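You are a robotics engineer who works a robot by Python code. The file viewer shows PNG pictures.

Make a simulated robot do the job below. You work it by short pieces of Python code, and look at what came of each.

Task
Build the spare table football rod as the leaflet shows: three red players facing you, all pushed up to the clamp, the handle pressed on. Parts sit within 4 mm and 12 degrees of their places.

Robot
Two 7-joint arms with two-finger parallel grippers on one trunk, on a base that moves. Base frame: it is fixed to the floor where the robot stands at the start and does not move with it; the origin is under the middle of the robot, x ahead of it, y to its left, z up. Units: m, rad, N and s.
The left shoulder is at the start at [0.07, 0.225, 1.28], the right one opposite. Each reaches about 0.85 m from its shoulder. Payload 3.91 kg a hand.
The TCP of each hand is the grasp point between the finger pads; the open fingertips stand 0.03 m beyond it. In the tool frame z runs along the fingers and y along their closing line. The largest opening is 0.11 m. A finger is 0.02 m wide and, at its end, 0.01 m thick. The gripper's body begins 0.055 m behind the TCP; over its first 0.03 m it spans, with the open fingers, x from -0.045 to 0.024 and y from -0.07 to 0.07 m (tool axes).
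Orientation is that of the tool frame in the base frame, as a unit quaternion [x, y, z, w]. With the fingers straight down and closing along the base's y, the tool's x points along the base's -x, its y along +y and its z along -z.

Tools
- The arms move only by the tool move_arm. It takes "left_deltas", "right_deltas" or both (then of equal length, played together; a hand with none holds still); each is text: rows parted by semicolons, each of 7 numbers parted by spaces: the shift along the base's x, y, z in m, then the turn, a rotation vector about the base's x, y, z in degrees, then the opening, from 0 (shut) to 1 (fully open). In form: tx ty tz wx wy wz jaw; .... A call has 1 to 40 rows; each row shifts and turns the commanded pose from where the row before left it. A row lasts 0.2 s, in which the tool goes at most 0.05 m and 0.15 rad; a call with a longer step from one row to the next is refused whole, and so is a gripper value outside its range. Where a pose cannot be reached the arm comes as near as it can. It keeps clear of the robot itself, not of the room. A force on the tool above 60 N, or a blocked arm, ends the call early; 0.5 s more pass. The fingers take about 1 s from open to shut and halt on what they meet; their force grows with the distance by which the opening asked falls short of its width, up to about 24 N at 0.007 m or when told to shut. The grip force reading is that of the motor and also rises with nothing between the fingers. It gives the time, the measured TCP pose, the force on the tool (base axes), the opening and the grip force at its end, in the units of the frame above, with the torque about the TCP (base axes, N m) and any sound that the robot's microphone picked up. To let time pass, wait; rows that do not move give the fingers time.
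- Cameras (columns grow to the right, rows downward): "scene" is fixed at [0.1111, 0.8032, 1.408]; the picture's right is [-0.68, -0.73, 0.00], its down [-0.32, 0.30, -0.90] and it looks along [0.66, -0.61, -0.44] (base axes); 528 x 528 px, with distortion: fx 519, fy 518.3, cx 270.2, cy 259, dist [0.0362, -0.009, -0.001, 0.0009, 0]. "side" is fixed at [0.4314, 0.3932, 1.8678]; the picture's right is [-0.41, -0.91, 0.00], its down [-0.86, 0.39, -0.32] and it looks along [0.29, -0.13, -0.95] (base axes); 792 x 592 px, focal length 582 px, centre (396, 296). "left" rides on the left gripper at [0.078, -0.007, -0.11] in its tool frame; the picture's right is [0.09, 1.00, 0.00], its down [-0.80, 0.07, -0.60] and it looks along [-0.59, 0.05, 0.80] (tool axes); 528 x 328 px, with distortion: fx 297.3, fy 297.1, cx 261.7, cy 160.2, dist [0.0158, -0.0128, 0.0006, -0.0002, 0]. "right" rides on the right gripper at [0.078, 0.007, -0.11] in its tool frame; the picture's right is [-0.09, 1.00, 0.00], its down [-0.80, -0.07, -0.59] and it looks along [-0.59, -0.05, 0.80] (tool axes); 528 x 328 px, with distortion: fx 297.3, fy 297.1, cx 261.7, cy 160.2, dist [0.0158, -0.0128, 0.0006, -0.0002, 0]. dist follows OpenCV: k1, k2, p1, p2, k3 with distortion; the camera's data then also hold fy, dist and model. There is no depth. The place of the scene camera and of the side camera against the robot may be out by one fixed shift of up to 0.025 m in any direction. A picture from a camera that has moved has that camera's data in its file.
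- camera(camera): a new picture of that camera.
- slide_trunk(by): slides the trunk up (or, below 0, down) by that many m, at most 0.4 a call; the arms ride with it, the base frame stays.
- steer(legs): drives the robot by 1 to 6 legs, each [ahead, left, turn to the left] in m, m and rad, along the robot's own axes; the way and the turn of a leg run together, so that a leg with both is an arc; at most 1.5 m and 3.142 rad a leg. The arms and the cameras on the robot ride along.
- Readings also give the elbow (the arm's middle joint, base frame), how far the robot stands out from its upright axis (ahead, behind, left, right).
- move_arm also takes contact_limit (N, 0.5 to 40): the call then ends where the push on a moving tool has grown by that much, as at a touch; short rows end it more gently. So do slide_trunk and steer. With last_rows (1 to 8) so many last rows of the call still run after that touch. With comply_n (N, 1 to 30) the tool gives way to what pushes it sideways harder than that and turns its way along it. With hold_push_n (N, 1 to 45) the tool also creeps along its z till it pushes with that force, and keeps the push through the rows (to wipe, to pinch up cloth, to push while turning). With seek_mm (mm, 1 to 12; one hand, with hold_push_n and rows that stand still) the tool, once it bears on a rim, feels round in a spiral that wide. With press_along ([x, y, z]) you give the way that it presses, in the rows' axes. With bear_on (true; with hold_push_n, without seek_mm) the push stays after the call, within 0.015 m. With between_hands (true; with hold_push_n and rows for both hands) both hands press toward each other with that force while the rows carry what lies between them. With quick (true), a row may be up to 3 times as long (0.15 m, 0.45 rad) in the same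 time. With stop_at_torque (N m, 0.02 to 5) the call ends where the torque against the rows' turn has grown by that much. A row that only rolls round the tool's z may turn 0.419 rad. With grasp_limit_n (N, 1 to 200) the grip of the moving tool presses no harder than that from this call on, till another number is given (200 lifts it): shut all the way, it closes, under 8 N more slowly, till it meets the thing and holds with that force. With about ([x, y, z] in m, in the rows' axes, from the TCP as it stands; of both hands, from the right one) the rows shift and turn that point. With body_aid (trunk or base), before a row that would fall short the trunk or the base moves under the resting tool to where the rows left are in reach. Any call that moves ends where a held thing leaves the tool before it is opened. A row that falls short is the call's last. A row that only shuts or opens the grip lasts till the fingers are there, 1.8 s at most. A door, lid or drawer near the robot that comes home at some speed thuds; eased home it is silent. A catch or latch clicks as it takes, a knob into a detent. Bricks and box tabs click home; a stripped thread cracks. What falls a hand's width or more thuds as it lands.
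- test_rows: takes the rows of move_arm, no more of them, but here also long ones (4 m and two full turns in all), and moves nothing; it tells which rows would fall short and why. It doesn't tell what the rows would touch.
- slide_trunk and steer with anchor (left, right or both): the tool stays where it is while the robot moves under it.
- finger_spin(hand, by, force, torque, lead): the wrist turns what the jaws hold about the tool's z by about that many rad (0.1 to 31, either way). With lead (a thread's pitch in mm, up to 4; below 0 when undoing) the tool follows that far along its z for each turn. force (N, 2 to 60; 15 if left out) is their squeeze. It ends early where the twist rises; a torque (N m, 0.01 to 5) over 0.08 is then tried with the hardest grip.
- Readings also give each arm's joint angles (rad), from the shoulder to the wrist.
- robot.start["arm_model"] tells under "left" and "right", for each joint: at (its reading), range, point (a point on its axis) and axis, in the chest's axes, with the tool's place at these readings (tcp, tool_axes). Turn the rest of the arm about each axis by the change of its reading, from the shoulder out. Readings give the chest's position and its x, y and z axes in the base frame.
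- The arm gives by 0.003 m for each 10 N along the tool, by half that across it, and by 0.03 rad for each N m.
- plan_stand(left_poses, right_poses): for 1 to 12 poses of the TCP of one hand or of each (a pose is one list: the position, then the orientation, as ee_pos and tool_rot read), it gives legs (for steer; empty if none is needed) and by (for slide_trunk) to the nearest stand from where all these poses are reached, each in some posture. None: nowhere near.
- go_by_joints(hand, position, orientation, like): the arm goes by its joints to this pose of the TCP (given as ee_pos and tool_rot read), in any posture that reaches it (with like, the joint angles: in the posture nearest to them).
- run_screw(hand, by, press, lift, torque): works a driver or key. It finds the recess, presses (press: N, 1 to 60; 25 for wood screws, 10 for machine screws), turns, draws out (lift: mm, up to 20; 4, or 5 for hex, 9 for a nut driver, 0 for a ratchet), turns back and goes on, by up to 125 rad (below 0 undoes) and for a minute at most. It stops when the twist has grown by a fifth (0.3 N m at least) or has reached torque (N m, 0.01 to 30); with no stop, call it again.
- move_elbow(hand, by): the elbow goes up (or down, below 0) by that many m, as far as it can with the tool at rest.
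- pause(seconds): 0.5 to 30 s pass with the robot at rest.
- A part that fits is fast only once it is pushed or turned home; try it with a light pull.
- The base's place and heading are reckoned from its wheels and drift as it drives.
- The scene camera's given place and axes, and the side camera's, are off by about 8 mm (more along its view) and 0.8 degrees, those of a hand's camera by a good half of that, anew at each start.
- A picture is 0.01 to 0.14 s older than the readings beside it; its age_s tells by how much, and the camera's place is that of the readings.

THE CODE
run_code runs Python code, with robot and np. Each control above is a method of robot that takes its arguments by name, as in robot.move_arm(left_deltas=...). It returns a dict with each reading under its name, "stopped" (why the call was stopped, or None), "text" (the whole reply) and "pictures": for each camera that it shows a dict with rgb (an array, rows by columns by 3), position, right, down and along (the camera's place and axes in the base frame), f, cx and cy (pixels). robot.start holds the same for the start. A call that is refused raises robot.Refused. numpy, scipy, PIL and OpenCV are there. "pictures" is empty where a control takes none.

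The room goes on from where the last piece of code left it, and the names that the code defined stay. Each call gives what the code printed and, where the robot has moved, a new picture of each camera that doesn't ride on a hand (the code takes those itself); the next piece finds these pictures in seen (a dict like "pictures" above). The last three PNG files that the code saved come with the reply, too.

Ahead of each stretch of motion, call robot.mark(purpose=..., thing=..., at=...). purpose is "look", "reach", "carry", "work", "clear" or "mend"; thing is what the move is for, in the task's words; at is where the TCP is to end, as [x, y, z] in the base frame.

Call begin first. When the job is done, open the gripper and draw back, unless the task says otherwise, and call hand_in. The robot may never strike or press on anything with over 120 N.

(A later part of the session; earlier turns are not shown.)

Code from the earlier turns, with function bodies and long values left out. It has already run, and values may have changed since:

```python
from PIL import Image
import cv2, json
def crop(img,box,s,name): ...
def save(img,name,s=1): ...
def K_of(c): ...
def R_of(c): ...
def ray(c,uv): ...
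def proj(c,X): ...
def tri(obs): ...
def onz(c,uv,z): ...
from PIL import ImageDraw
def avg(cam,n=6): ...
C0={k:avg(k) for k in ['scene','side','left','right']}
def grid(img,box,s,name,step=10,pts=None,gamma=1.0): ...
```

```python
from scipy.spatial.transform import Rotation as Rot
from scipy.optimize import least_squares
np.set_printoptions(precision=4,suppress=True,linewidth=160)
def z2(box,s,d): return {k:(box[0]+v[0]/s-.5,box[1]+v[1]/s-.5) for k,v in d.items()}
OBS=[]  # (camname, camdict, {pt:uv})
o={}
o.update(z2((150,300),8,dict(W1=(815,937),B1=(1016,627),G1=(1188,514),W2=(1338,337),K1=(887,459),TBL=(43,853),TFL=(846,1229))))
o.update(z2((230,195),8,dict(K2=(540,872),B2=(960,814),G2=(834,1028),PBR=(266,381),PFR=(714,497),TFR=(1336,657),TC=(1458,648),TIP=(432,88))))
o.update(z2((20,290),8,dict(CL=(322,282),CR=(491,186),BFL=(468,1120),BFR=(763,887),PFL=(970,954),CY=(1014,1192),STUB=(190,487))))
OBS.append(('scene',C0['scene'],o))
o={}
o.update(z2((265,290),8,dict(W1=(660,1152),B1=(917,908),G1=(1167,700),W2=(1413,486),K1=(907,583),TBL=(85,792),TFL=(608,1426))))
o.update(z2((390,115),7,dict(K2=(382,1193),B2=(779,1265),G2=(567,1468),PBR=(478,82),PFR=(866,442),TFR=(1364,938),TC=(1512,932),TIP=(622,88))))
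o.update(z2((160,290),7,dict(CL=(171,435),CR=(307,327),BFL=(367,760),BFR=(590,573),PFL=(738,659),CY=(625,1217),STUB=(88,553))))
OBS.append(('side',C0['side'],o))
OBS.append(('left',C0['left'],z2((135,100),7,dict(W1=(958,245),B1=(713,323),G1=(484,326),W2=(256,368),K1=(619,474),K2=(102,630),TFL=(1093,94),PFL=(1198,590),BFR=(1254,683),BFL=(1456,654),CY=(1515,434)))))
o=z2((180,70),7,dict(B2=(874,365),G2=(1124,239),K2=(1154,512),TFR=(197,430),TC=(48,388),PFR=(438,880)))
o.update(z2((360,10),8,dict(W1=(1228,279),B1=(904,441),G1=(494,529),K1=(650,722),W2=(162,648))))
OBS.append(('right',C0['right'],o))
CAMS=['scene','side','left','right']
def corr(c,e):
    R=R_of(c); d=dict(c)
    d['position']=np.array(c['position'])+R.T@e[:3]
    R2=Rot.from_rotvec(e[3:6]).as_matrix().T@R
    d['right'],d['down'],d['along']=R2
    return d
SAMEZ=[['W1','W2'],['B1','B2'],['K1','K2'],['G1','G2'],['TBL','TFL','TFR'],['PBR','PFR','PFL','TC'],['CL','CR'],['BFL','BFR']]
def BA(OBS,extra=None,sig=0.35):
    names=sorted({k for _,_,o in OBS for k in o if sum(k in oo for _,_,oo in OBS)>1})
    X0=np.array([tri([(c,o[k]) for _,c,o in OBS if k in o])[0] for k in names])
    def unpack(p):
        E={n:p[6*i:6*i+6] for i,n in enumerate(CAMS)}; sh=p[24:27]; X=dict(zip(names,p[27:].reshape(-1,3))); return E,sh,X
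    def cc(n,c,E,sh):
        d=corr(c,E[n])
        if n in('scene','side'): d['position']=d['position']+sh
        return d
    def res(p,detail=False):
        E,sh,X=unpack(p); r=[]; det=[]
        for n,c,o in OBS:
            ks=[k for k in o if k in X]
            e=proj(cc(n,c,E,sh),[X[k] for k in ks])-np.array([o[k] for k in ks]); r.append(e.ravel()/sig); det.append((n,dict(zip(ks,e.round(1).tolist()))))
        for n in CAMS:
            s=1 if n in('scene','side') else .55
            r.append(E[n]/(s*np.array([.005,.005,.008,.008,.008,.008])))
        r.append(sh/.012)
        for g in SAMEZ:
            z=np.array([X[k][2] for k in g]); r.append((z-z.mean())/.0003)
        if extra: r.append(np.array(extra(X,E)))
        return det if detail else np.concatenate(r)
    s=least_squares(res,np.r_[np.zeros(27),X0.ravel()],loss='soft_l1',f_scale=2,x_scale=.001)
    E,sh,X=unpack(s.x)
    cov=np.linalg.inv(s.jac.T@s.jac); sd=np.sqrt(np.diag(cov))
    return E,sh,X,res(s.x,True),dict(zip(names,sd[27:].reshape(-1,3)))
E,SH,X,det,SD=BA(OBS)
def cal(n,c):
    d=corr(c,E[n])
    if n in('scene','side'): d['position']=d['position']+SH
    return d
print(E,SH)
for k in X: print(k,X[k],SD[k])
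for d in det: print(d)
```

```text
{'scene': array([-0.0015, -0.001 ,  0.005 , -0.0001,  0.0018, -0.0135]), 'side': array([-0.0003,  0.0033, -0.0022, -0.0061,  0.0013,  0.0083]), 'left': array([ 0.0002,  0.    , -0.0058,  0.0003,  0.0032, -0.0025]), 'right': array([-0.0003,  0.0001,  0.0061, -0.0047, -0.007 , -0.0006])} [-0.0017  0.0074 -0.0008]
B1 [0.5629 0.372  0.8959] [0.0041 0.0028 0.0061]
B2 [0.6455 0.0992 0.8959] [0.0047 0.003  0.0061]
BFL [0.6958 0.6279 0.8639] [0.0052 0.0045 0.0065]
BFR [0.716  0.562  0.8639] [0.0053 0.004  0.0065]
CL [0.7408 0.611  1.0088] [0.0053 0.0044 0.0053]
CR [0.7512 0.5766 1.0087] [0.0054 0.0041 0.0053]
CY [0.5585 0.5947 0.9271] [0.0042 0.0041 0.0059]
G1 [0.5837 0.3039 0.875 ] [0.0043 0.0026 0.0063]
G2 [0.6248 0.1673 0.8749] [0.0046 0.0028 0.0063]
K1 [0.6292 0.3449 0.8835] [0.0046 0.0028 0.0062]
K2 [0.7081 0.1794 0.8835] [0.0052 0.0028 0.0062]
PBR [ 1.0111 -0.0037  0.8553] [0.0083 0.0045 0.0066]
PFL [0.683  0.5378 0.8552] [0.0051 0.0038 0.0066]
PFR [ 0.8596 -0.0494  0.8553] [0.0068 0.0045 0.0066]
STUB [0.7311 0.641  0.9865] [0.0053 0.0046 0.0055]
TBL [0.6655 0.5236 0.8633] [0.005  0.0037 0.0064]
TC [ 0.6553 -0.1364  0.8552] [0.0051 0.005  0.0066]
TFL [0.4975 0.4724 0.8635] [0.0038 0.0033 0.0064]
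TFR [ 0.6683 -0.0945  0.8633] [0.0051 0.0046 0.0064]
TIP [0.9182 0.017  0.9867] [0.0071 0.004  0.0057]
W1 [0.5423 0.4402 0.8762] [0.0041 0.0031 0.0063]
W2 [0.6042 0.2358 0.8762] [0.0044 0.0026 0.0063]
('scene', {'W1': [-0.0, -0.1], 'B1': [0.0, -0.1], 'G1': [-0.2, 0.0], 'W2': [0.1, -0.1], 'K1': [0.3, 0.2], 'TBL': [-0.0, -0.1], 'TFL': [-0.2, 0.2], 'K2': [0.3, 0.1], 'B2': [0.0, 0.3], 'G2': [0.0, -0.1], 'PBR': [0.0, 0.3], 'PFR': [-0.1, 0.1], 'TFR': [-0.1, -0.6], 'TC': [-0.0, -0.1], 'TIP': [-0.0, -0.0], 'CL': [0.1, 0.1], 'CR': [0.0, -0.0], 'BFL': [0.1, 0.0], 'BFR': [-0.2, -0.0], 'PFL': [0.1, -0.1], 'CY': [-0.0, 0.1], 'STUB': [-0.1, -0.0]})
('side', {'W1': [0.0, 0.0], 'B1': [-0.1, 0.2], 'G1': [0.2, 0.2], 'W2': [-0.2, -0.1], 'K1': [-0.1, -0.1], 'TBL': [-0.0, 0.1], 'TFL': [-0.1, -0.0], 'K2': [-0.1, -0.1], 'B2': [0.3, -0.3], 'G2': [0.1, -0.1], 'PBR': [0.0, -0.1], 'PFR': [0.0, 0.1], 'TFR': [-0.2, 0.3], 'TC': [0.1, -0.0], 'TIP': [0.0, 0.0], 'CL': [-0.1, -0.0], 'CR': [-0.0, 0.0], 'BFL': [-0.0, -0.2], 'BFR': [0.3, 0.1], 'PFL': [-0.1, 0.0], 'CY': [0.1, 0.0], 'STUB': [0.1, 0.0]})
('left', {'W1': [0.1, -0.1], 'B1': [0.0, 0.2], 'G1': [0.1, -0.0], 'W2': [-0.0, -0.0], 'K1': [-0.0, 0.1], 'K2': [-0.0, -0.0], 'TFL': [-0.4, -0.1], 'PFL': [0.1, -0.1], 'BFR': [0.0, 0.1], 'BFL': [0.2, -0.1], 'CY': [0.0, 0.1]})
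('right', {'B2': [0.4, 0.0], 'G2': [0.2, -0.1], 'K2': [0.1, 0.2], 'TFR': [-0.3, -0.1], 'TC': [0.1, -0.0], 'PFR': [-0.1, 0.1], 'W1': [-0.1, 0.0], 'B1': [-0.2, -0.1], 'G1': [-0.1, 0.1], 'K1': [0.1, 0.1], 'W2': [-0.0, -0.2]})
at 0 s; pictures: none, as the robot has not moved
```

```python
U=(X['TIP']-X['STUB']);U[2]=0;U/=np.linalg.norm(U)
for a,b in [('W1','B2'),('TFL','TFR'),('PFL','PFR'),('STUB','TIP'),('CL','CR')]:
    d=X[b]-X[a];print(a,b,np.degrees(np.arctan2(d[1],d[0])),np.linalg.norm(d))
Zv=np.array([0,0,1.]);V=np.cross(Zv,U)  # away from robot
O=X['TIP'].copy()
def toW(p): d=np.array(p)-O; return np.array([d@U,d@V,d[2]])
def fromW(w): return O+w[0]*U+w[1]*V+w[2]*Zv
for k in X: print(k,(toW(X[k])*1000).round(1))
def ortho(c,zw,ur,vr,res,name,step=10):
    us=np.arange(ur[0],ur[1],res);vs=np.arange(vr[1],vr[0],-res)
    uu,vv=np.meshgrid(us,vs); Pw=O+uu[...,None]*U+vv[...,None]*V+zw*Zv
    uv=proj(c,Pw.reshape(-1,3)).reshape(*uu.shape,2).astype(np.float32)
    im=Image.fromarray(cv2.remap(c['rgb'],uv[...,0],uv[...,1],cv2.INTER_CUBIC)); d=ImageDraw.Draw(im)
    for u in range(int(np.ceil(ur[0]*1000/step))*step,int(ur[1]*1000),step):
        x=(u/1000-ur[0])/res; d.text((x-8,2),str(u),fill='blue')
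        for v in range(int(np.ceil(vr[0]*1000/step))*step,int(vr[1]*1000),step):
            y=(vr[1]-v/1000)/res; d.ellipse([x-1,y-1,x+1,y+1],fill='cyan')
    for v in range(int(np.ceil(vr[0]*1000/step))*step,int(vr[1]*1000),step):
        d.text((2,(vr[1]-v/1000)/res-5),str(v),fill='blue')
    im.save(name)
cs=cal('side',C0['side']);cn=cal('scene',C0['scene'])
zt=toW(X['PFL'])[2]
ortho(cs,zt,(-.60,-.33),(-.11,.06),.00018,'a.png')
ortho(cs,zt,(-.23,.06),(-.11,.06),.00018,'b.png')
ortho(cs,zt,(-.70,.12),(-.32,.26),.0005,'c.png',step=50)
```

```text
W1 B2 -73.15701947120647 0.3568377147750425
TFL TFR -73.2313650820203 0.5921193272245726
PFL PFR -73.26319304597752 0.6131388522320568
STUB TIP -73.31072545398696 0.6514850554118389
CL CR -73.10857273875587 0.035929693551370184
B1 [-442.1 -238.3  -90.8]
B2 [-157.1 -237.5  -90.8]
BFL [-649.1  -37.5 -122.8]
BFR [-580.1  -37.1 -122.8]
CL [-620.     0.7   22. ]
CR [-584.     0.8   22. ]
CY [-656.7 -178.6  -59.6]
G1 [-370.9 -238.  -111.7]
G2 [-228.3 -237.9 -111.8]
K1 [-397.1 -182.6 -103.2]
K2 [-215.9 -154.6 -103.3]
PBR [  46.4   83.1 -131.4]
PFL [-566.4  -75.7 -131.5]
PFR [  46.7  -75.2 -131.5]
STUB [-651.5   -0.    -0.2]
TBL [-557.9  -96.5 -123.4]
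TC [  71.4 -295.8 -131.5]
TFL [-557.1 -272.2 -123.3]
TFR [  35.  -271.4 -123.4]
TIP [0. 0. 0.]
W1 [-513.4 -238.5 -110.5]
W2 [-299.8 -237.9 -110.5]
at 0 s; pictures: a.png, b.png, c.png
```

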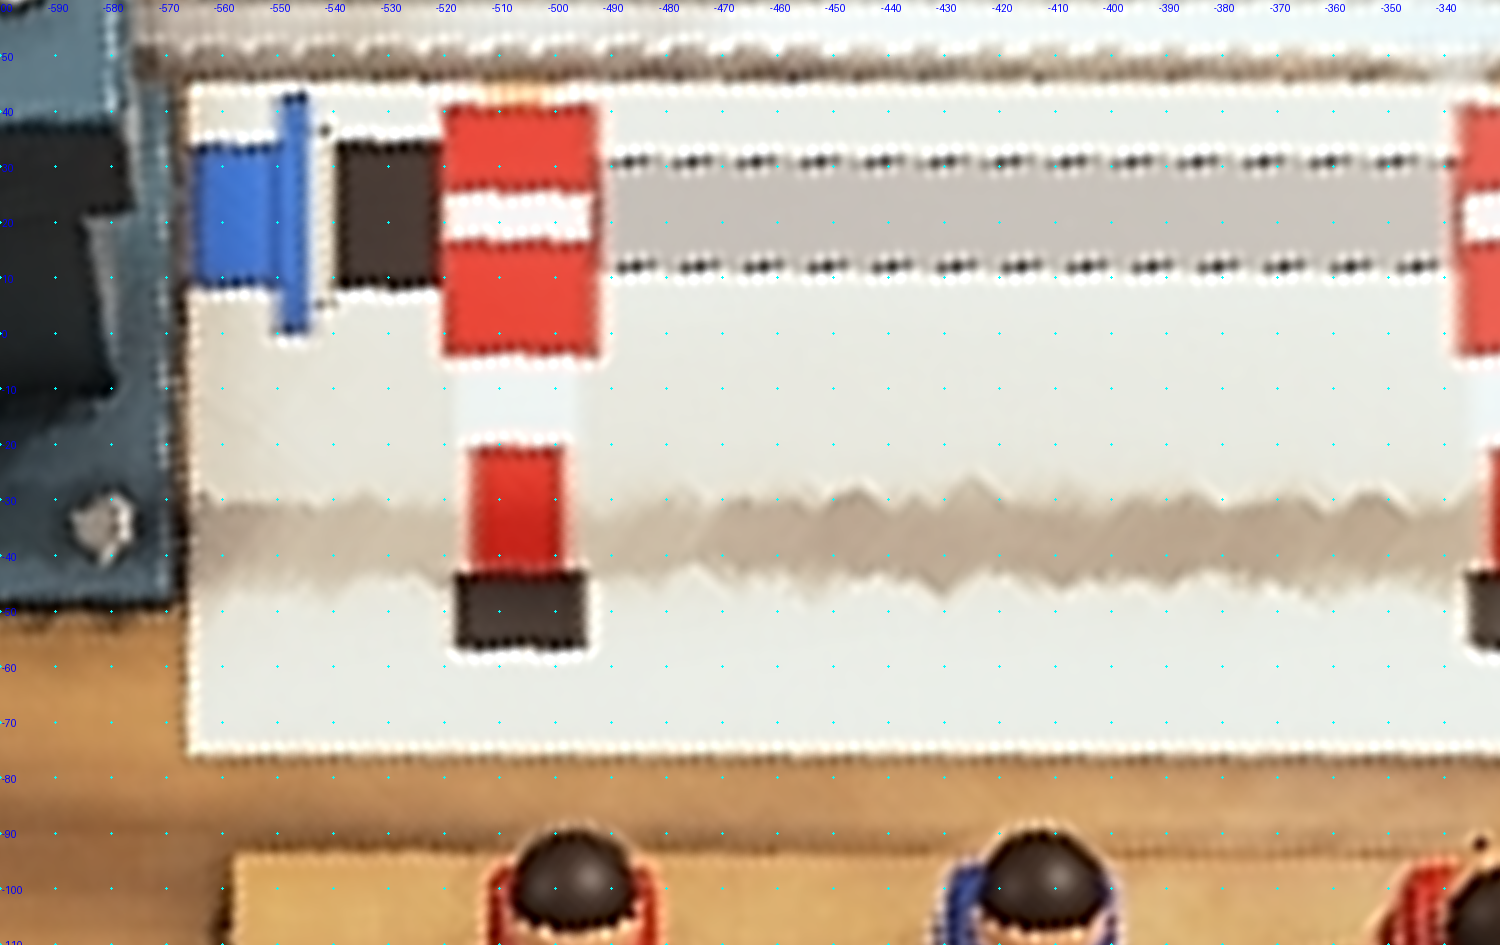

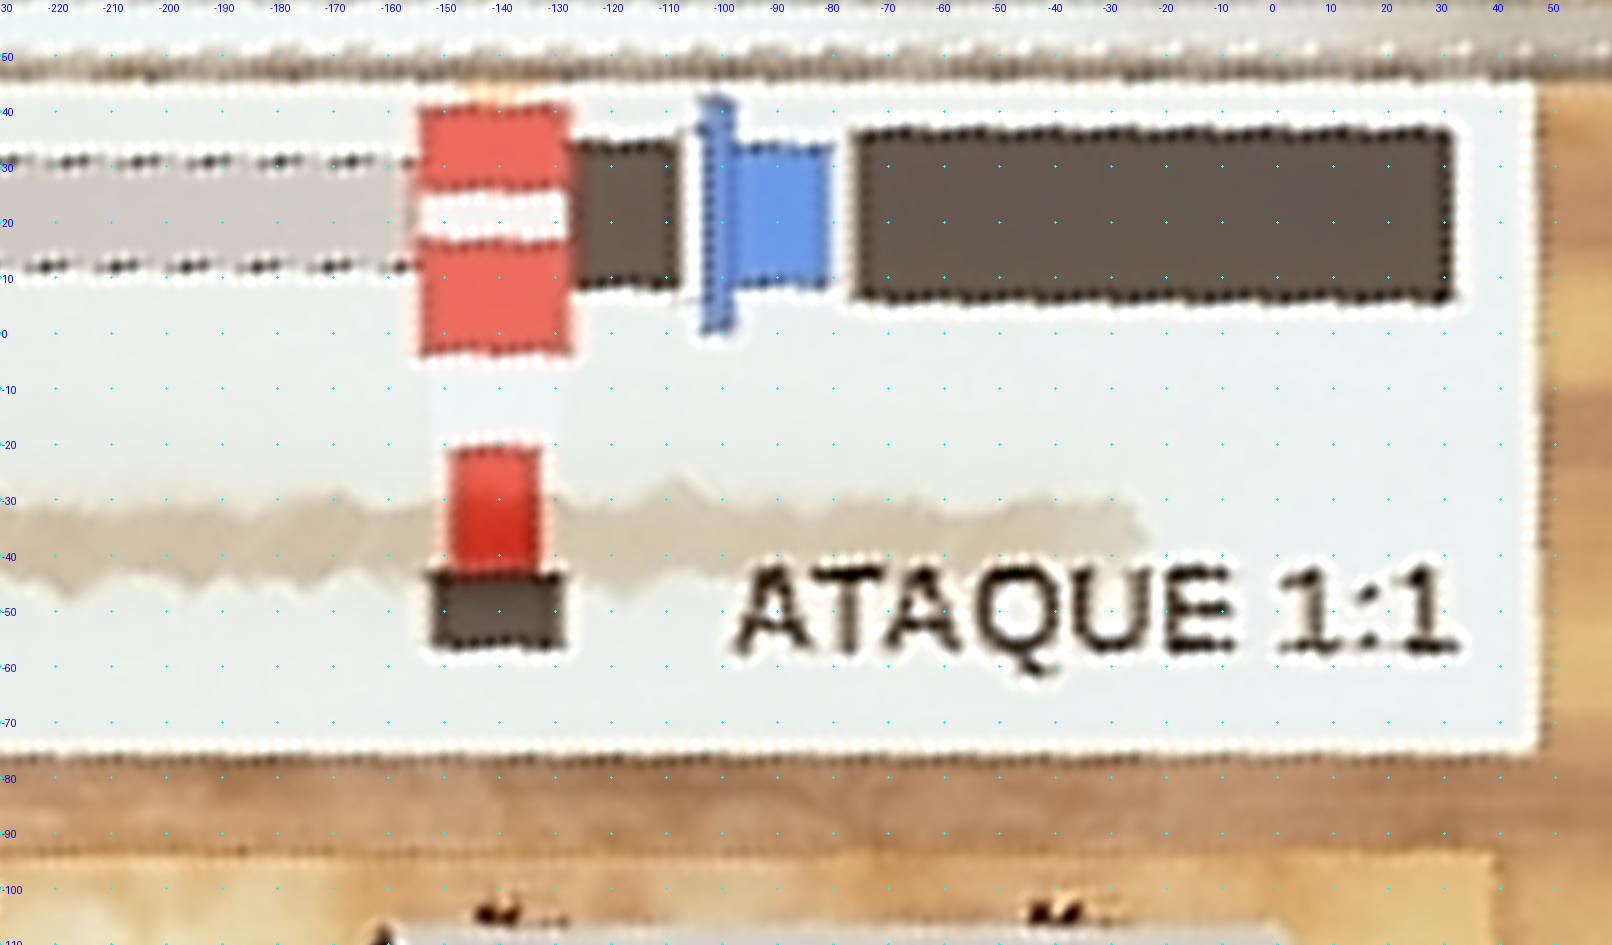

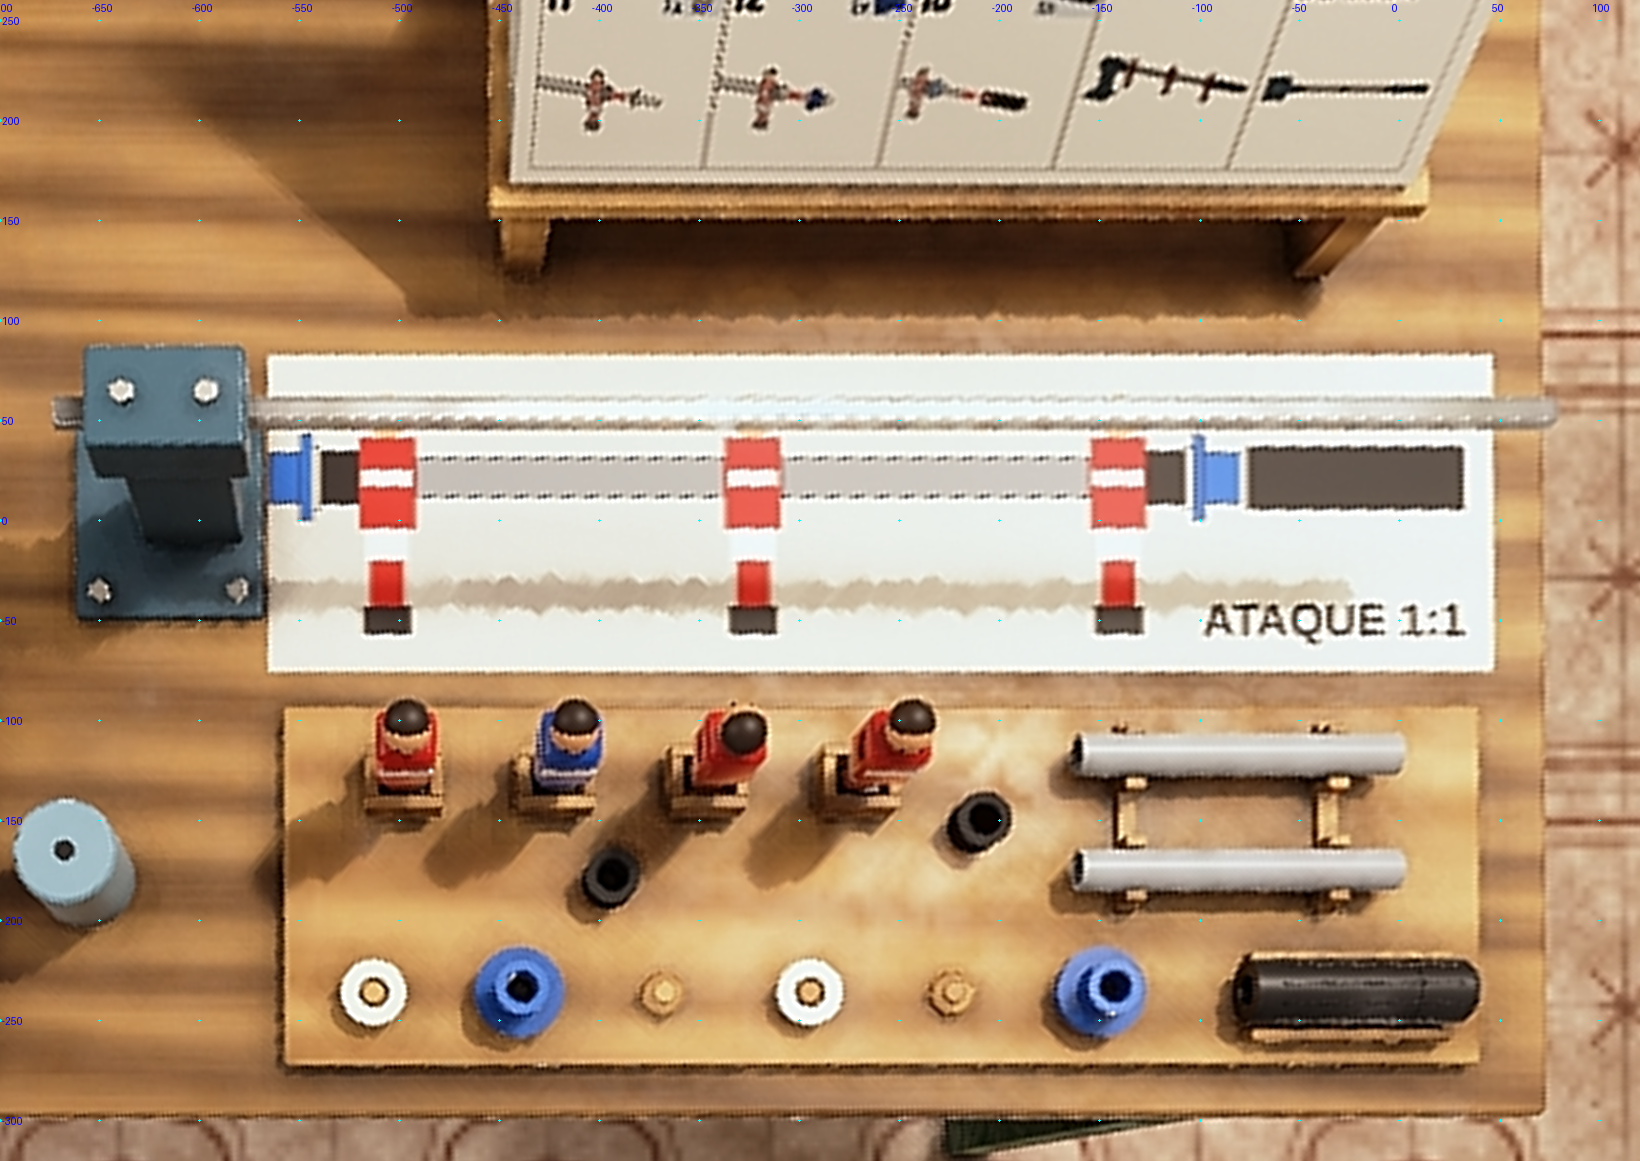

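```python
def toolpts(r,h,pts):
    return np.array(r[h+'_ee_pos'])+np.array(pts)@Rot.from_quat(r[h+'_tool_rot']).as_matrix().T
pp=[[0,0,0],[.01,.055,.03],[-.01,.055,.03],[.01,-.055,.03],[-.01,-.055,.03],[.078,0,-.11]]+[[x,y,z] for x in(-.045,.024) for y in(-.07,.07) for z in(-.055,-.085)]
grid(C0['scene']['rgb'],(380,0,528,250),5,'a.png',gamma=.5,pts=proj(cn,toolpts(robot.start,'left',pp)))
grid(C0['side']['rgb'],(620,200,792,390),7,'b.png',gamma=.5,pts=proj(cs,toolpts(robot.start,'right',pp)))
grid(C0['side']['rgb'],(400,460,792,592),4,'c.png',gamma=.5,pts=proj(cs,toolpts(robot.start,'left',pp)))
```

```text
at 0 s; pictures: a.png, b.png, c.png
```

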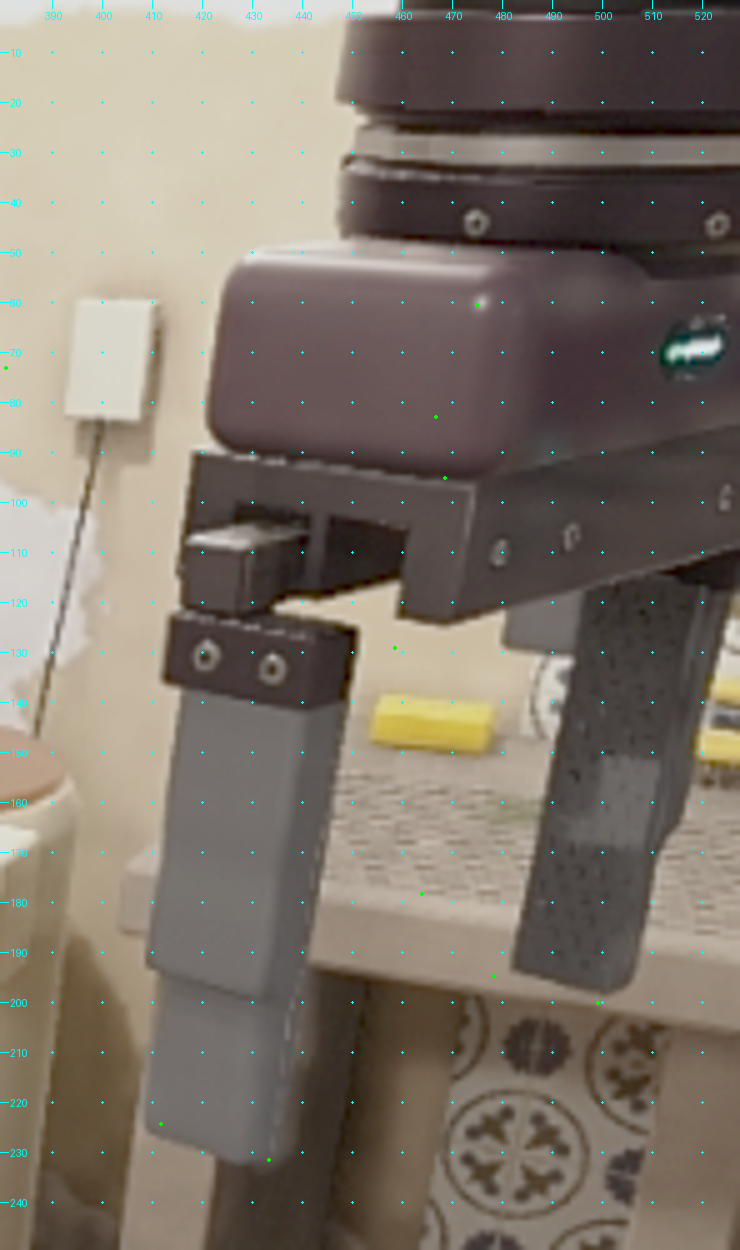

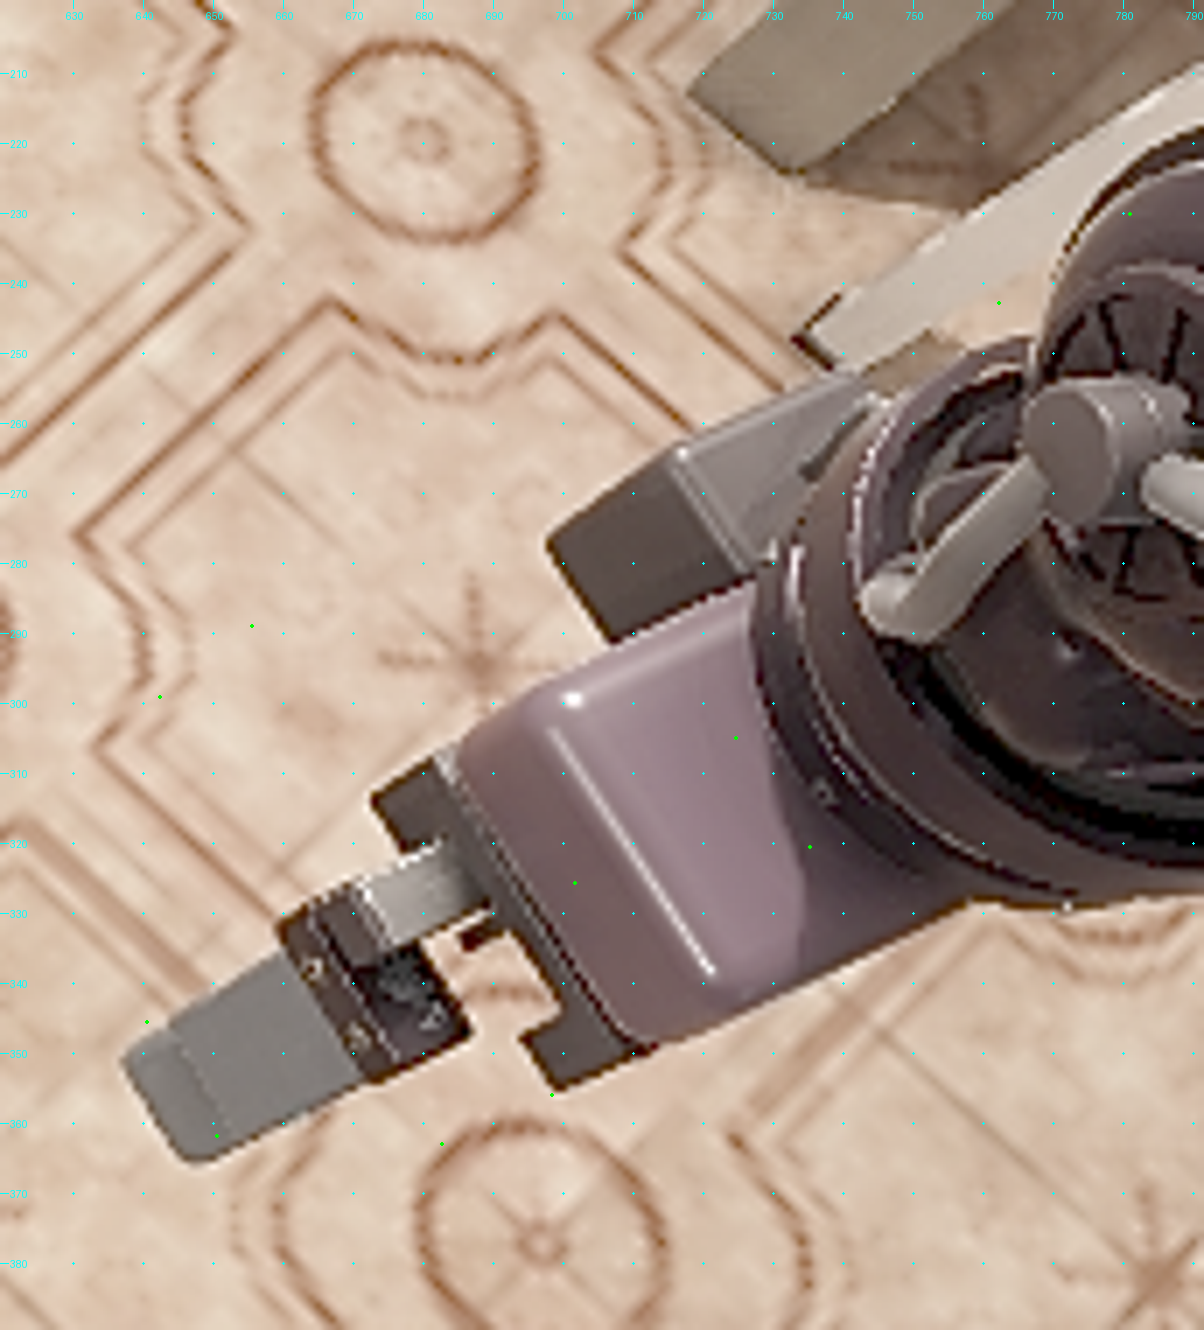

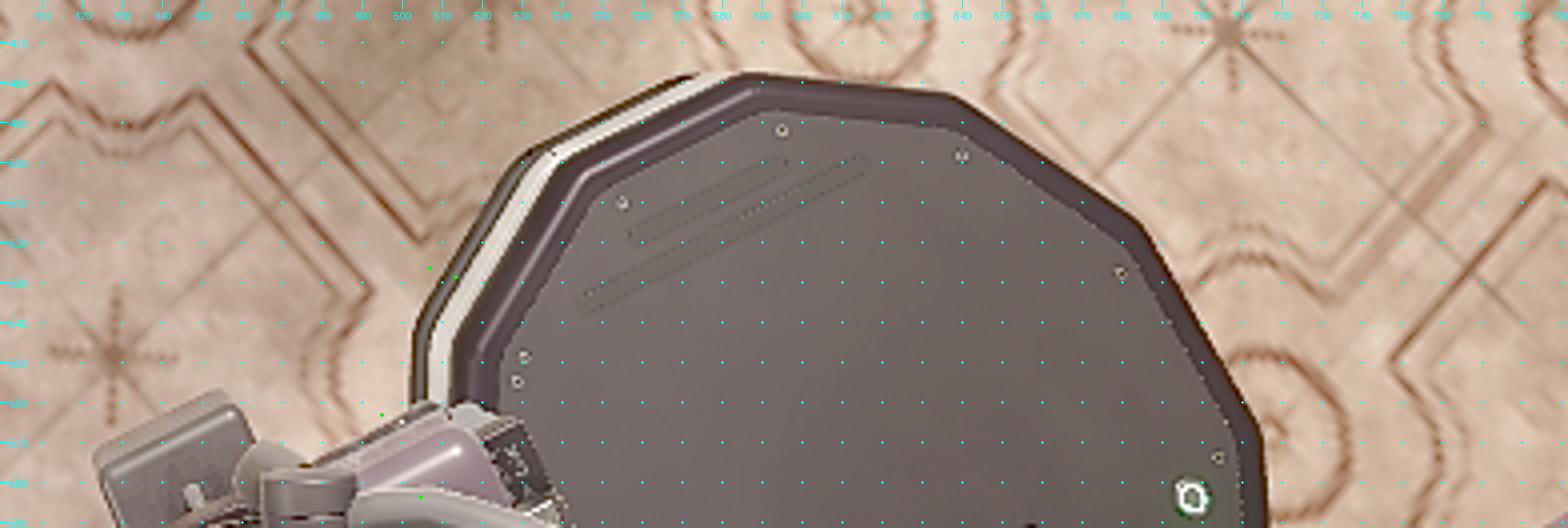

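```python
AM=robot.start['arm_model']
def fk(h,q,full=False):
    m=AM[h];R=np.eye(3);t=np.zeros(3);pts=[];axs=[]
    for i in range(7):
        a=np.array(m['axis'][i]);a=a/np.linalg.norm(a);p=np.array(m['point'][i])
        pts.append(R@p+t);axs.append(R@a)
        th=q[i]-m['at'][i];Kx=np.array([[0,-a[2],a[1]],[a[2],0,-a[0]],[-a[1],a[0],0]])
        Ri=np.eye(3)+np.sin(th)*Kx+(1-np.cos(th))*Kx@Kx
        t=R@(p-Ri@p)+t;R=R@Ri
    P_=R@np.array(m['tcp'])+t;Rt=R@np.array(m['tool_axes']).T
    return (P_,Rt,np.array(pts),np.array(axs)) if full else (P_,Rt)
RNG=np.array(AM['right']['range'])
def ik(h,p,Rt,q0,it=60):
    q=np.array(q0,float);mid=RNG.mean(1);hw=(RNG[:,1]-RNG[:,0])/2
    for k in range(it):
        P_,R,pts,axs=fk(h,q,True)
        e=np.r_[p-P_,.3*Rot.from_matrix(Rt@R.T).as_rotvec()]
        J=np.r_[np.cross(axs,P_-pts).T,.3*axs.T]
        Ji=J.T@np.linalg.inv(J@J.T+1e-4*np.eye(6))
        g=-((q-mid)/hw)**5*.25*(k<it-8)
        dq=Ji@e+(np.eye(7)-Ji@J)@g
        dq*=min(1,.3/max(1e-9,np.abs(dq).max()));q=np.clip(q+dq,RNG[:,0],RNG[:,1])
    P_,R=fk(h,q)
    return q,np.linalg.norm(p-P_)+.3*np.linalg.norm(Rot.from_matrix(Rt@R.T).as_rotvec())
def rx(d): return Rot.from_euler('x',d,degrees=True).as_matrix()
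def ry(d): return Rot.from_euler('y',d,degrees=True).as_matrix()
def rz(d): return Rot.from_euler('z',d,degrees=True).as_matrix()
# orientations in W (U,V,Z)
RA=np.diag([1.,-1,-1])          # down, camera on +U side
def Rpick(a): return rx(a)@rz(90)@RA   # pointing +V, camera up
def keyposes(a=55,roll=0):
    Rp=Rpick(a);Ri=rx(roll)@ry(90)@Rp;Rb=rx(roll)@ry(-90)@Rp
    L=[('B1',(-.442,-.238,-.1),Rp),('B1in',(.03,0,0),Rb),('B1on',(-.05,0,0),Rb),('W1',(-.513,-.238,-.11),Rp),('in',(.04,0,0),Ri),('on',(-.1,0,0),Ri),
       ('K2',(-.216,-.155,-.11),Rp),('P1',(-.498,-.135,-.03),RA),('Pin',(.05,0,.01),RA),('Pon',(-.51,0,.01),RA),('S',(-.08,-.18,-.08),RA),('Sin',(.11,0,.02),RA),('H',(-.02,-.238,-.08),RA),('P3',(-.344,-.135,-.03),rz(180)@RA)]
    return [(n,np.array(p),R) for n,p,R in L]
print(Rpick(55))
def inchest(p,R,bu,bv,hd,zc):
    Rb=rz(90+hd)  # robot axes in W
    return Rb.T@(p-np.array([bu,bv,zc-O[2]]))-np.array([.005,0,0]),Rb.T@R
rng=np.random.default_rng(0)
def best(p,R,n=6):
    out=[]
    for i in range(n):
        q0=RNG[:,0]+(RNG[:,1]-RNG[:,0])*rng.uniform(.2,.8,7)
        q,e=ik('right',p,R,q0,40)
        if e<.002: out.append((np.minimum(q-RNG[:,0],RNG[:,1]-q).min(),q))
    return sorted(out,key=lambda x:-x[0])
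import time;t0=time.time()
for n,p,R in keyposes():
    pc,Rc=inchest(p,R,-.33,-.66,0,1.28)
    b=best(pc,Rc,10)
    print(n,pc)
    for m,q in b[:3]: print('    ',round(m,2),q.round(2),fk('right',q,True)[2][3].round(2))
print(time.time()-t0)
```

```text
[[ 0.      1.      0.    ]
 [ 0.5736 -0.      0.8192]
 [ 0.8192 -0.     -0.5736]]
B1 [ 0.417   0.112  -0.3933]
     0.44 [ 0.97  0.05 -1.83  1.61 -0.43 -1.56 -0.88] [ 0.31 -0.22 -0.17]
     0.41 [ 0.96  0.01 -2.05  1.57  0.74 -1.56 -1.84] [ 0.31 -0.21 -0.18]
     0.4 [ 0.96  0.   -1.77  1.56 -0.81 -1.56 -0.56] [ 0.31 -0.21 -0.17]
B1in [ 0.655  -0.36   -0.2933]
     0.48 [ 0.33  0.35 -0.56  1.32  0.99 -0.33  1.92] [ 0.18 -0.32 -0.26]
     0.45 [ 0.35  0.38 -0.61  1.31  1.01 -0.37  1.96] [ 0.18 -0.33 -0.26]
     0.41 [ 0.22  0.01 -0.07  1.38  0.68 -0.04  1.56] [ 0.15 -0.23 -0.29]
B1on [ 0.655  -0.28   -0.2933]
     0.4 [ 0.34  0.13 -0.54  1.28  1.07 -0.22  1.75] [ 0.18 -0.25 -0.28]
     0.38 [ 0.27 -0.02 -0.32  1.32  0.92 -0.07  1.6 ] [ 0.17 -0.22 -0.28]
     0.36 [ 0.27 -0.04 -0.29  1.33  0.9  -0.04  1.57] [ 0.16 -0.21 -0.28]
W1 [ 0.417   0.183  -0.4033]
     0.2 [ 0.82 -0.2  -1.96  1.28  0.71 -1.5  -1.9 ] [ 0.27 -0.15 -0.2 ]
     0.19 [ 0.79 -0.21 -1.96  1.25  0.85 -1.48 -2.03] [ 0.27 -0.15 -0.21]
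     0.18 [ 0.79 -0.22 -1.96  1.24  0.88 -1.47 -2.07] [ 0.27 -0.14 -0.21]
in [ 0.655  -0.37   -0.2933]
     1.09 [ 0.47  0.94 -0.72  1.13 -0.    0.69 -0.57] [ 0.16 -0.46 -0.16]
     1.09 [ 0.48  0.95 -0.75  1.13  0.03  0.69 -0.55] [ 0.17 -0.46 -0.16]
     1.08 [ 0.39  0.86 -0.46  1.11 -0.27  0.68 -0.79] [ 0.16 -0.45 -0.18]
on [ 0.655  -0.23   -0.2933]
     1.14 [ 0.62  0.91 -1.12  1.37  0.3   0.35 -0.47] [ 0.19 -0.45 -0.16]
     1.13 [ 0.35  0.75 -0.57  1.38 -0.11  0.37 -0.8 ] [ 0.16 -0.42 -0.21]
     1.13 [ 0.42  0.82 -0.75  1.39  0.04  0.37 -0.68] [ 0.17 -0.44 -0.19]
K2 [ 0.5    -0.114  -0.4033]
     0.65 [ 0.46  0.71 -1.37  1.86  0.68 -0.97 -2.33] [ 0.18 -0.41 -0.21]
     0.65 [ 0.47  0.71 -1.38  1.86  0.68 -0.98 -2.31] [ 0.18 -0.41 -0.21]
     0.65 [ 0.53  0.73 -1.45  1.86  0.67 -1.   -2.25] [ 0.19 -0.41 -0.2 ]
P1 [ 0.52    0.168  -0.3233]
Pin [ 0.655  -0.38   -0.2833]
     0.29 [ 1.22  0.34  0.15  0.34 -1.18 -1.6  -0.76] [ 0.34 -0.33 -0.08]
     0.28 [ 1.22  0.34  0.14  0.34 -1.19 -1.59 -0.76] [ 0.34 -0.33 -0.08]
     0.28 [ 1.23  0.35  0.13  0.33 -1.19 -1.59 -0.75] [ 0.34 -0.33 -0.08]
Pon [ 0.655   0.18   -0.2833]
S [ 0.475  -0.25   -0.3733]
     0.22 [ 1.52  0.84 -1.87  1.65 -1.24 -0.06  0.81] [ 0.28 -0.44 -0.02]
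     0.19 [ 1.48  0.85 -1.8   1.64 -1.28 -0.08  0.79] [ 0.28 -0.44 -0.02]
     0.06 [ 0.16 -0.06  0.15  1.78 -0.25 -1.94 -1.48] [ 0.14 -0.21 -0.29]
Sin [ 0.655  -0.44   -0.2733]
     0.35 [ 1.2   0.4   0.21  0.38 -0.88 -1.64 -1.14] [ 0.33 -0.35 -0.08]
     0.34 [ 1.21  0.41  0.2   0.37 -0.89 -1.63 -1.13] [ 0.33 -0.35 -0.08]
     0.33 [ 1.21  0.41  0.2   0.37 -0.89 -1.63 -1.12] [ 0.33 -0.35 -0.08]
H [ 0.417  -0.31   -0.3733]
     0.2 [ 1.45  1.12 -1.79  1.85 -1.27 -0.14  0.71] [ 0.21 -0.49 -0.02]
     0.19 [ 1.43  1.13 -1.76  1.85 -1.28 -0.15  0.71] [ 0.21 -0.49 -0.03]
     0.14 [ 1.32  1.13 -1.63  1.84 -1.32 -0.18  0.69] [ 0.21 -0.49 -0.04]
P3 [ 0.52    0.014  -0.3233]
     0.27 [ 1.71  0.01 -2.02  1.21 -1.2   0.29 -1.92] [ 0.36 -0.21  0.03]
     0.06 [ 0.51 -0.21 -0.51  1.4   0.23 -1.95  1.9 ] [ 0.22 -0.16 -0.25]
     0.05 [ 0.53 -0.18 -0.57  1.39  0.38 -1.96  1.8 ] [ 0.23 -0.16 -0.24]
3.822894811630249
at 0 s; pictures: none, as the robot has not moved
```

```python
def RAt(th): return ry(-th)@RA   # th<0: pointing toward -U
print(RAt(-30))
def keyposes(a=55,th=-30):
    Rp=Rpick(a);Ri=RAt(-(90-a));Rb=ry(-90)@Rp;Rq=RAt(th)
    L=[('B1',(-.442,-.25,-.09),Rp),('B1in',(.03,-.015,0),Rb),('W1',(-.513,-.25,-.10),Rp),('in',(.04,0,0.01),Ri),
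       ('K2',(-.216,-.17,-.10),Rp),('P1',(-.498,-.135,-.035),Rq),('P1up',(-.498,-.135,.03),Rq),('Pon',(-.51,0,.01),Rq),('Pup',(-.46,0,.1),Rq),('S',(-.08,-.18,-.08),Rq),('Sin',(.13,0,.02),Rq),('H',(-.0,-.238,-.08),Rq),('P3',(-.344,-.135,-.035),rz(180)@RAt(-10))]
    return [(n,np.array(p),R) for n,p,R in L]
SEEDS=[np.array(s) for s in ([1.5,.6,-1.8,1.5,-1,0,.8],[1.,.3,-1.8,1.6,0,-1.4,-1.3],[.5,.8,-.8,1.2,0,-.5,0.],[1.7,.1,-2,1.2,-1.1,.3,-1.9],[.4,.2,-.5,1.3,.9,-.2,1.7])]
def score(bu,bv,hd,zc,verbose=False):
    ms=[]
    for n,p,R in keyposes():
        pc,Rc=inchest(p,R,bu,bv,hd,zc);bm=-1;bq=None
        for s in SEEDS:
            q,e=ik('right',pc,Rc,s,25)
            m=np.minimum(q-RNG[:,0],RNG[:,1]-q).min() if e<.003 else -e*5
            if m>bm: bm,bq=m,q
            if bm>.45 and not verbose: break
        ms.append(bm)
        if verbose: print(n,round(bm,2),bq.round(2))
    return np.array(ms)
t0=time.time();out=[]
for bu in(-.33,-.40,-.47):
  for bv in(-.60,-.66):
    for hd in(-15,0,20):
      for zc in(1.28,1.38):
        m=score(bu,bv,hd,zc);out.append((m.min(),bu,bv,hd,zc,m))
for o in sorted(out,key=lambda x:-x[0]): print(round(o[0],2),o[1:5],o[5].round(2))
print(time.time()-t0)
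```

```text
[[ 0.866  0.    -0.5  ]
 [ 0.    -1.     0.   ]
 [-0.5    0.    -0.866]]
0.17 (-0.33, -0.6, 20, 1.38) [0.27 0.56 0.33 0.38 0.17 0.67 0.57 0.56 0.46 0.72 0.3  0.72 0.28]
0.09 (-0.33, -0.6, 20, 1.28) [0.09 0.57 0.13 0.52 0.27 0.52 0.45 0.46 0.38 0.49 0.38 0.5  0.23]
0.02 (-0.4, -0.6, 20, 1.28) [0.23 0.7  0.11 0.36 0.17 0.53 0.45 0.45 0.36 0.63 0.02 0.53 0.19]
0.02 (-0.33, -0.66, 20, 1.28) [0.23 0.65 0.26 0.18 0.28 0.52 0.45 0.43 0.36 0.65 0.02 0.66 0.23]
-0.02 (-0.4, -0.6, 20, 1.38) [ 0.25  0.63  0.29  0.35  0.28  0.7   0.59  0.57  0.46  0.84 -0.02  0.69  0.27]
-0.02 (-0.33, -0.6, 0, 1.28) [ 0.26  0.52  0.21  0.33  0.28  0.48  0.46  0.09  0.32  0.5  -0.02  0.49  0.26]
-0.03 (-0.33, -0.66, 20, 1.38) [ 0.39  0.55  0.45  0.35  0.42  0.65  0.56  0.48  0.44  0.9  -0.03  0.84  0.29]
-0.09 (-0.4, -0.6, 0, 1.28) [ 0.27  0.58  0.28  0.01  0.41  0.5   0.46  0.37  0.39  0.45 -0.09  0.41  0.28]
-0.09 (-0.33, -0.6, 0, 1.38) [ 0.31  0.56  0.11  0.33  0.47  0.42  0.46 -0.09  0.29  0.67  0.21  0.71  0.26]
-0.23 (-0.4, -0.6, 0, 1.38) [ 0.39  0.49  0.3   0.16  0.5   0.6   0.53  0.25  0.44  0.63 -0.23  0.65  0.3 ]
-0.23 (-0.4, -0.66, 20, 1.28) [ 0.26  0.73  0.25  0.    0.37  0.52  0.45  0.43  0.35  0.61 -0.23  0.63  0.2 ]
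-0.33 (-0.47, -0.6, 20, 1.28) [ 0.14  0.68  0.2  -0.16  0.3   0.51  0.43  0.44  0.32  0.64 -0.33  0.58  0.13]
-0.35 (-0.47, -0.6, 20, 1.38) [ 0.25  0.69  0.27 -0.04  0.37  0.71  0.57  0.57  0.44  0.79 -0.35  0.61  0.26]
-0.38 (-0.4, -0.66, 20, 1.38) [ 0.39  0.63  0.41 -0.08  0.52  0.67  0.57  0.53  0.44  0.9  -0.38  0.79  0.29]
-0.38 (-0.47, -0.6, 0, 1.28) [ 0.31  0.64  0.28 -0.07  0.38  0.5   0.45  0.43  0.38  0.37 -0.38  0.29  0.27]
-0.38 (-0.4, -0.66, 0, 1.28) [ 0.42  0.53  0.41 -0.15  0.52  0.49  0.45  0.12  0.29  0.41 -0.38  0.35  0.27]
-0.39 (-0.33, -0.66, 0, 1.28) [ 0.4   0.47  0.24  0.2   0.58  0.37  0.4  -0.39  0.1   0.46 -0.14  0.44  0.2 ]
-0.47 (-0.33, -0.66, 0, 1.38) [ 0.35  0.51  0.13 -0.12  0.49  0.27  0.35 -0.47  0.03  0.6  -0.3   0.62  0.17]
-0.48 (-0.4, -0.66, 0, 1.38) [ 0.37  0.6   0.34 -0.3   0.61  0.52  0.51 -0.21  0.25  0.56 -0.48  0.56  0.31]
-0.49 (-0.47, -0.6, 0, 1.38) [ 0.34  0.56  0.36 -0.26  0.62  0.6   0.53  0.5   0.43  0.57 -0.49  0.56  0.32]
-0.55 (-0.47, -0.6, -15, 1.28) [ 0.46  0.48  0.39 -0.33  0.51  0.48  0.46  0.04  0.2   0.34 -0.55  0.27  0.24]
-0.62 (-0.47, -0.66, 0, 1.28) [ 0.47  0.59  0.43 -0.37  0.51  0.48  0.44  0.31  0.39  0.34 -0.62  0.26  0.28]
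-0.63 (-0.47, -0.6, -15, 1.38) [ 0.27  0.57  0.26 -0.43  0.63  0.46  0.49 -0.27  0.16  0.45 -0.63  0.41  0.23]
-0.64 (-0.4, -0.6, -15, 1.28) [ 0.41  0.61  0.21 -0.12  0.5   0.31  0.33 -0.64  0.02  0.4  -0.33  0.34  0.15]
-0.73 (-0.47, -0.66, 20, 1.28) [ 0.3   0.79  0.27 -0.2   0.38  0.53  0.43  0.42  0.31  0.53 -0.73  0.55  0.15]
-0.75 (-0.47, -0.66, 0, 1.38) [ 0.23  0.53  0.35 -0.47  0.53  0.57  0.51  0.19  0.44  0.51 -0.75  0.48  0.34]
-0.81 (-0.47, -0.66, -15, 1.28) [ 0.46  0.58  0.42 -0.57  0.51  0.36  0.39 -0.4  -0.11  0.33 -0.81  0.28  0.21]
-0.83 (-0.47, -0.66, 20, 1.38) [ 0.38  0.71  0.41 -0.47  0.51  0.69  0.58  0.53  0.42  0.87 -0.83  0.76  0.29]
-0.84 (-0.4, -0.66, -15, 1.28) [ 0.44  0.52  0.22 -0.39  0.68  0.14  0.18 -0.84 -0.75  0.38 -0.57  0.33  0.06]
-0.9 (-0.4, -0.6, -15, 1.38) [ 0.24  0.5   0.18 -0.26  0.53  0.25  0.29 -0.9  -0.1   0.5  -0.42  0.48  0.19]
-0.94 (-0.47, -0.66, -15, 1.38) [ 0.54  0.44  0.39 -0.73  0.5   0.25  0.33 -0.65 -0.21  0.46 -0.94  0.42  0.16]
-1.0 (-0.33, -0.6, -15, 1.28) [ 0.22  0.51  0.    0.18  0.61  0.08  0.1  -1.   -0.67  0.44 -0.12  0.4  -0.03]
-1.0 (-0.33, -0.6, -15, 1.38) [ 0.19  0.41 -0.28 -0.09  0.72 -0.09  0.05 -1.   -0.89  0.54 -0.24  0.53  0.01]
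-1.0 (-0.33, -0.66, -15, 1.28) [ 0.23  0.43  0.01 -0.25  0.62 -0.55 -0.35 -1.   -1.    0.42 -0.39  0.39 -0.36]
-1.0 (-0.33, -0.66, -15, 1.38) [ 0.18  0.27 -0.41 -0.4   0.56 -1.   -0.69 -1.   -1.    0.5  -0.52  0.49 -0.41]
-1.0 (-0.4, -0.66, -15, 1.38) [ 0.4   0.37  0.17 -0.54  0.64 -0.03  0.11 -1.   -0.54  0.47 -0.72  0.44  0.02]
37.12951731681824
at 0 s; pictures: none, as the robot has not moved
```

```python
t0=time.time();out=[]
for bu in(-.18,-.24,-.30):
  for bv in(-.62,-.68):
    for hd in(15,25,35):
      for zc in(1.28,1.36):
        m=score(bu,bv,hd,zc);out.append((m.min(),bu,bv,hd,zc,m))
for o in sorted(out,key=lambda x:-x[0])[:16]: print(round(o[0],2),o[1:5],o[5].round(2))
print(time.time()-t0)
o=sorted(out,key=lambda x:-x[0])[0]
score(*o[1:5],verbose=True)
print(toW([0,0,0]))
```

```text
0.27 (-0.24, -0.62, 25, 1.36) [0.28 0.47 0.27 0.46 0.43 0.63 0.54 0.54 0.45 0.59 0.29 0.53 0.27]
0.26 (-0.18, -0.62, 35, 1.36) [0.26 0.38 0.26 0.7  0.38 0.65 0.55 0.56 0.45 0.49 0.5  0.43 0.26]
0.25 (-0.18, -0.68, 35, 1.36) [0.38 0.44 0.31 0.53 0.45 0.64 0.55 0.28 0.43 0.66 0.31 0.56 0.25]
0.23 (-0.3, -0.68, 35, 1.36) [0.31 0.59 0.35 0.43 0.23 0.68 0.57 0.54 0.43 0.77 0.26 0.57 0.24]
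0.22 (-0.24, -0.68, 25, 1.36) [0.41 0.49 0.32 0.4  0.38 0.62 0.53 0.22 0.43 0.77 0.29 0.68 0.26]
0.21 (-0.3, -0.62, 15, 1.36) [0.32 0.51 0.29 0.35 0.21 0.61 0.53 0.4  0.44 0.73 0.25 0.68 0.28]
0.2 (-0.24, -0.62, 35, 1.36) [0.2  0.44 0.29 0.65 0.36 0.68 0.56 0.56 0.45 0.53 0.74 0.52 0.25]
0.2 (-0.18, -0.68, 35, 1.28) [0.21 0.41 0.31 0.61 0.45 0.53 0.45 0.37 0.35 0.48 0.7  0.38 0.2 ]
0.2 (-0.24, -0.68, 35, 1.36) [0.32 0.51 0.43 0.43 0.2  0.66 0.56 0.54 0.43 0.7  0.38 0.65 0.26]
0.19 (-0.24, -0.68, 25, 1.28) [0.25 0.5  0.33 0.19 0.44 0.52 0.45 0.36 0.36 0.6  0.25 0.51 0.22]
0.18 (-0.24, -0.68, 35, 1.28) [0.18 0.47 0.24 0.75 0.37 0.54 0.45 0.44 0.35 0.52 0.69 0.46 0.19]
0.18 (-0.3, -0.62, 35, 1.36) [0.18 0.51 0.23 0.57 0.27 0.71 0.58 0.58 0.45 0.61 0.82 0.47 0.23]
0.16 (-0.3, -0.62, 25, 1.36) [0.24 0.56 0.31 0.36 0.16 0.65 0.55 0.54 0.45 0.65 0.29 0.64 0.26]
0.15 (-0.18, -0.62, 25, 1.28) [0.18 0.37 0.15 0.59 0.34 0.51 0.45 0.31 0.38 0.37 0.41 0.26 0.23]
0.15 (-0.3, -0.68, 25, 1.36) [0.37 0.57 0.44 0.41 0.39 0.63 0.54 0.42 0.42 0.83 0.15 0.79 0.27]
0.13 (-0.24, -0.62, 25, 1.28) [0.13 0.44 0.21 0.54 0.38 0.52 0.45 0.45 0.38 0.4  0.42 0.34 0.24]
34.437342405319214
B1 0.28 [ 0.82  0.1  -1.89  1.46 -0.02 -1.73 -0.96]
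B1in 0.47 [-0.22  0.07  0.07  1.59  0.99  0.03  1.78]
W1 0.27 [ 0.78 -0.13 -1.84  1.12  0.03 -1.63 -1.06]
in 0.46 [ 1.22  1.4  -1.64  1.17 -1.    0.69  0.3 ]
K2 0.43 [ 1.08  0.58 -2.13  1.83 -1.03 -1.55  0.21]
P1 0.63 [ 1.14  0.38 -1.53  1.33 -0.83 -0.19  1.2 ]
P1up 0.54 [ 1.28  0.42 -1.54  1.45 -0.93 -0.15  1.34]
Pon 0.54 [ 1.34  0.14 -1.6   0.67 -0.92  0.21  0.98]
Pup 0.45 [ 1.5   0.42 -1.6   1.08 -1.02  0.2   1.14]
S 0.59 [-0.16  1.54 -0.65  1.92 -0.47  0.13  0.66]
Sin 0.29 [-0.86  1.94 -0.18  1.16 -0.13  1.01  0.83]
H 0.53 [ 0.73  1.76 -1.78  1.98 -0.28  0.24  0.52]
P3 0.27 [ 1.59  0.22 -2.14  1.38 -1.2   0.13 -1.54]
[-0.2474 -0.8844 -0.9867]
at 0 s; pictures: none, as the robot has not moved
```

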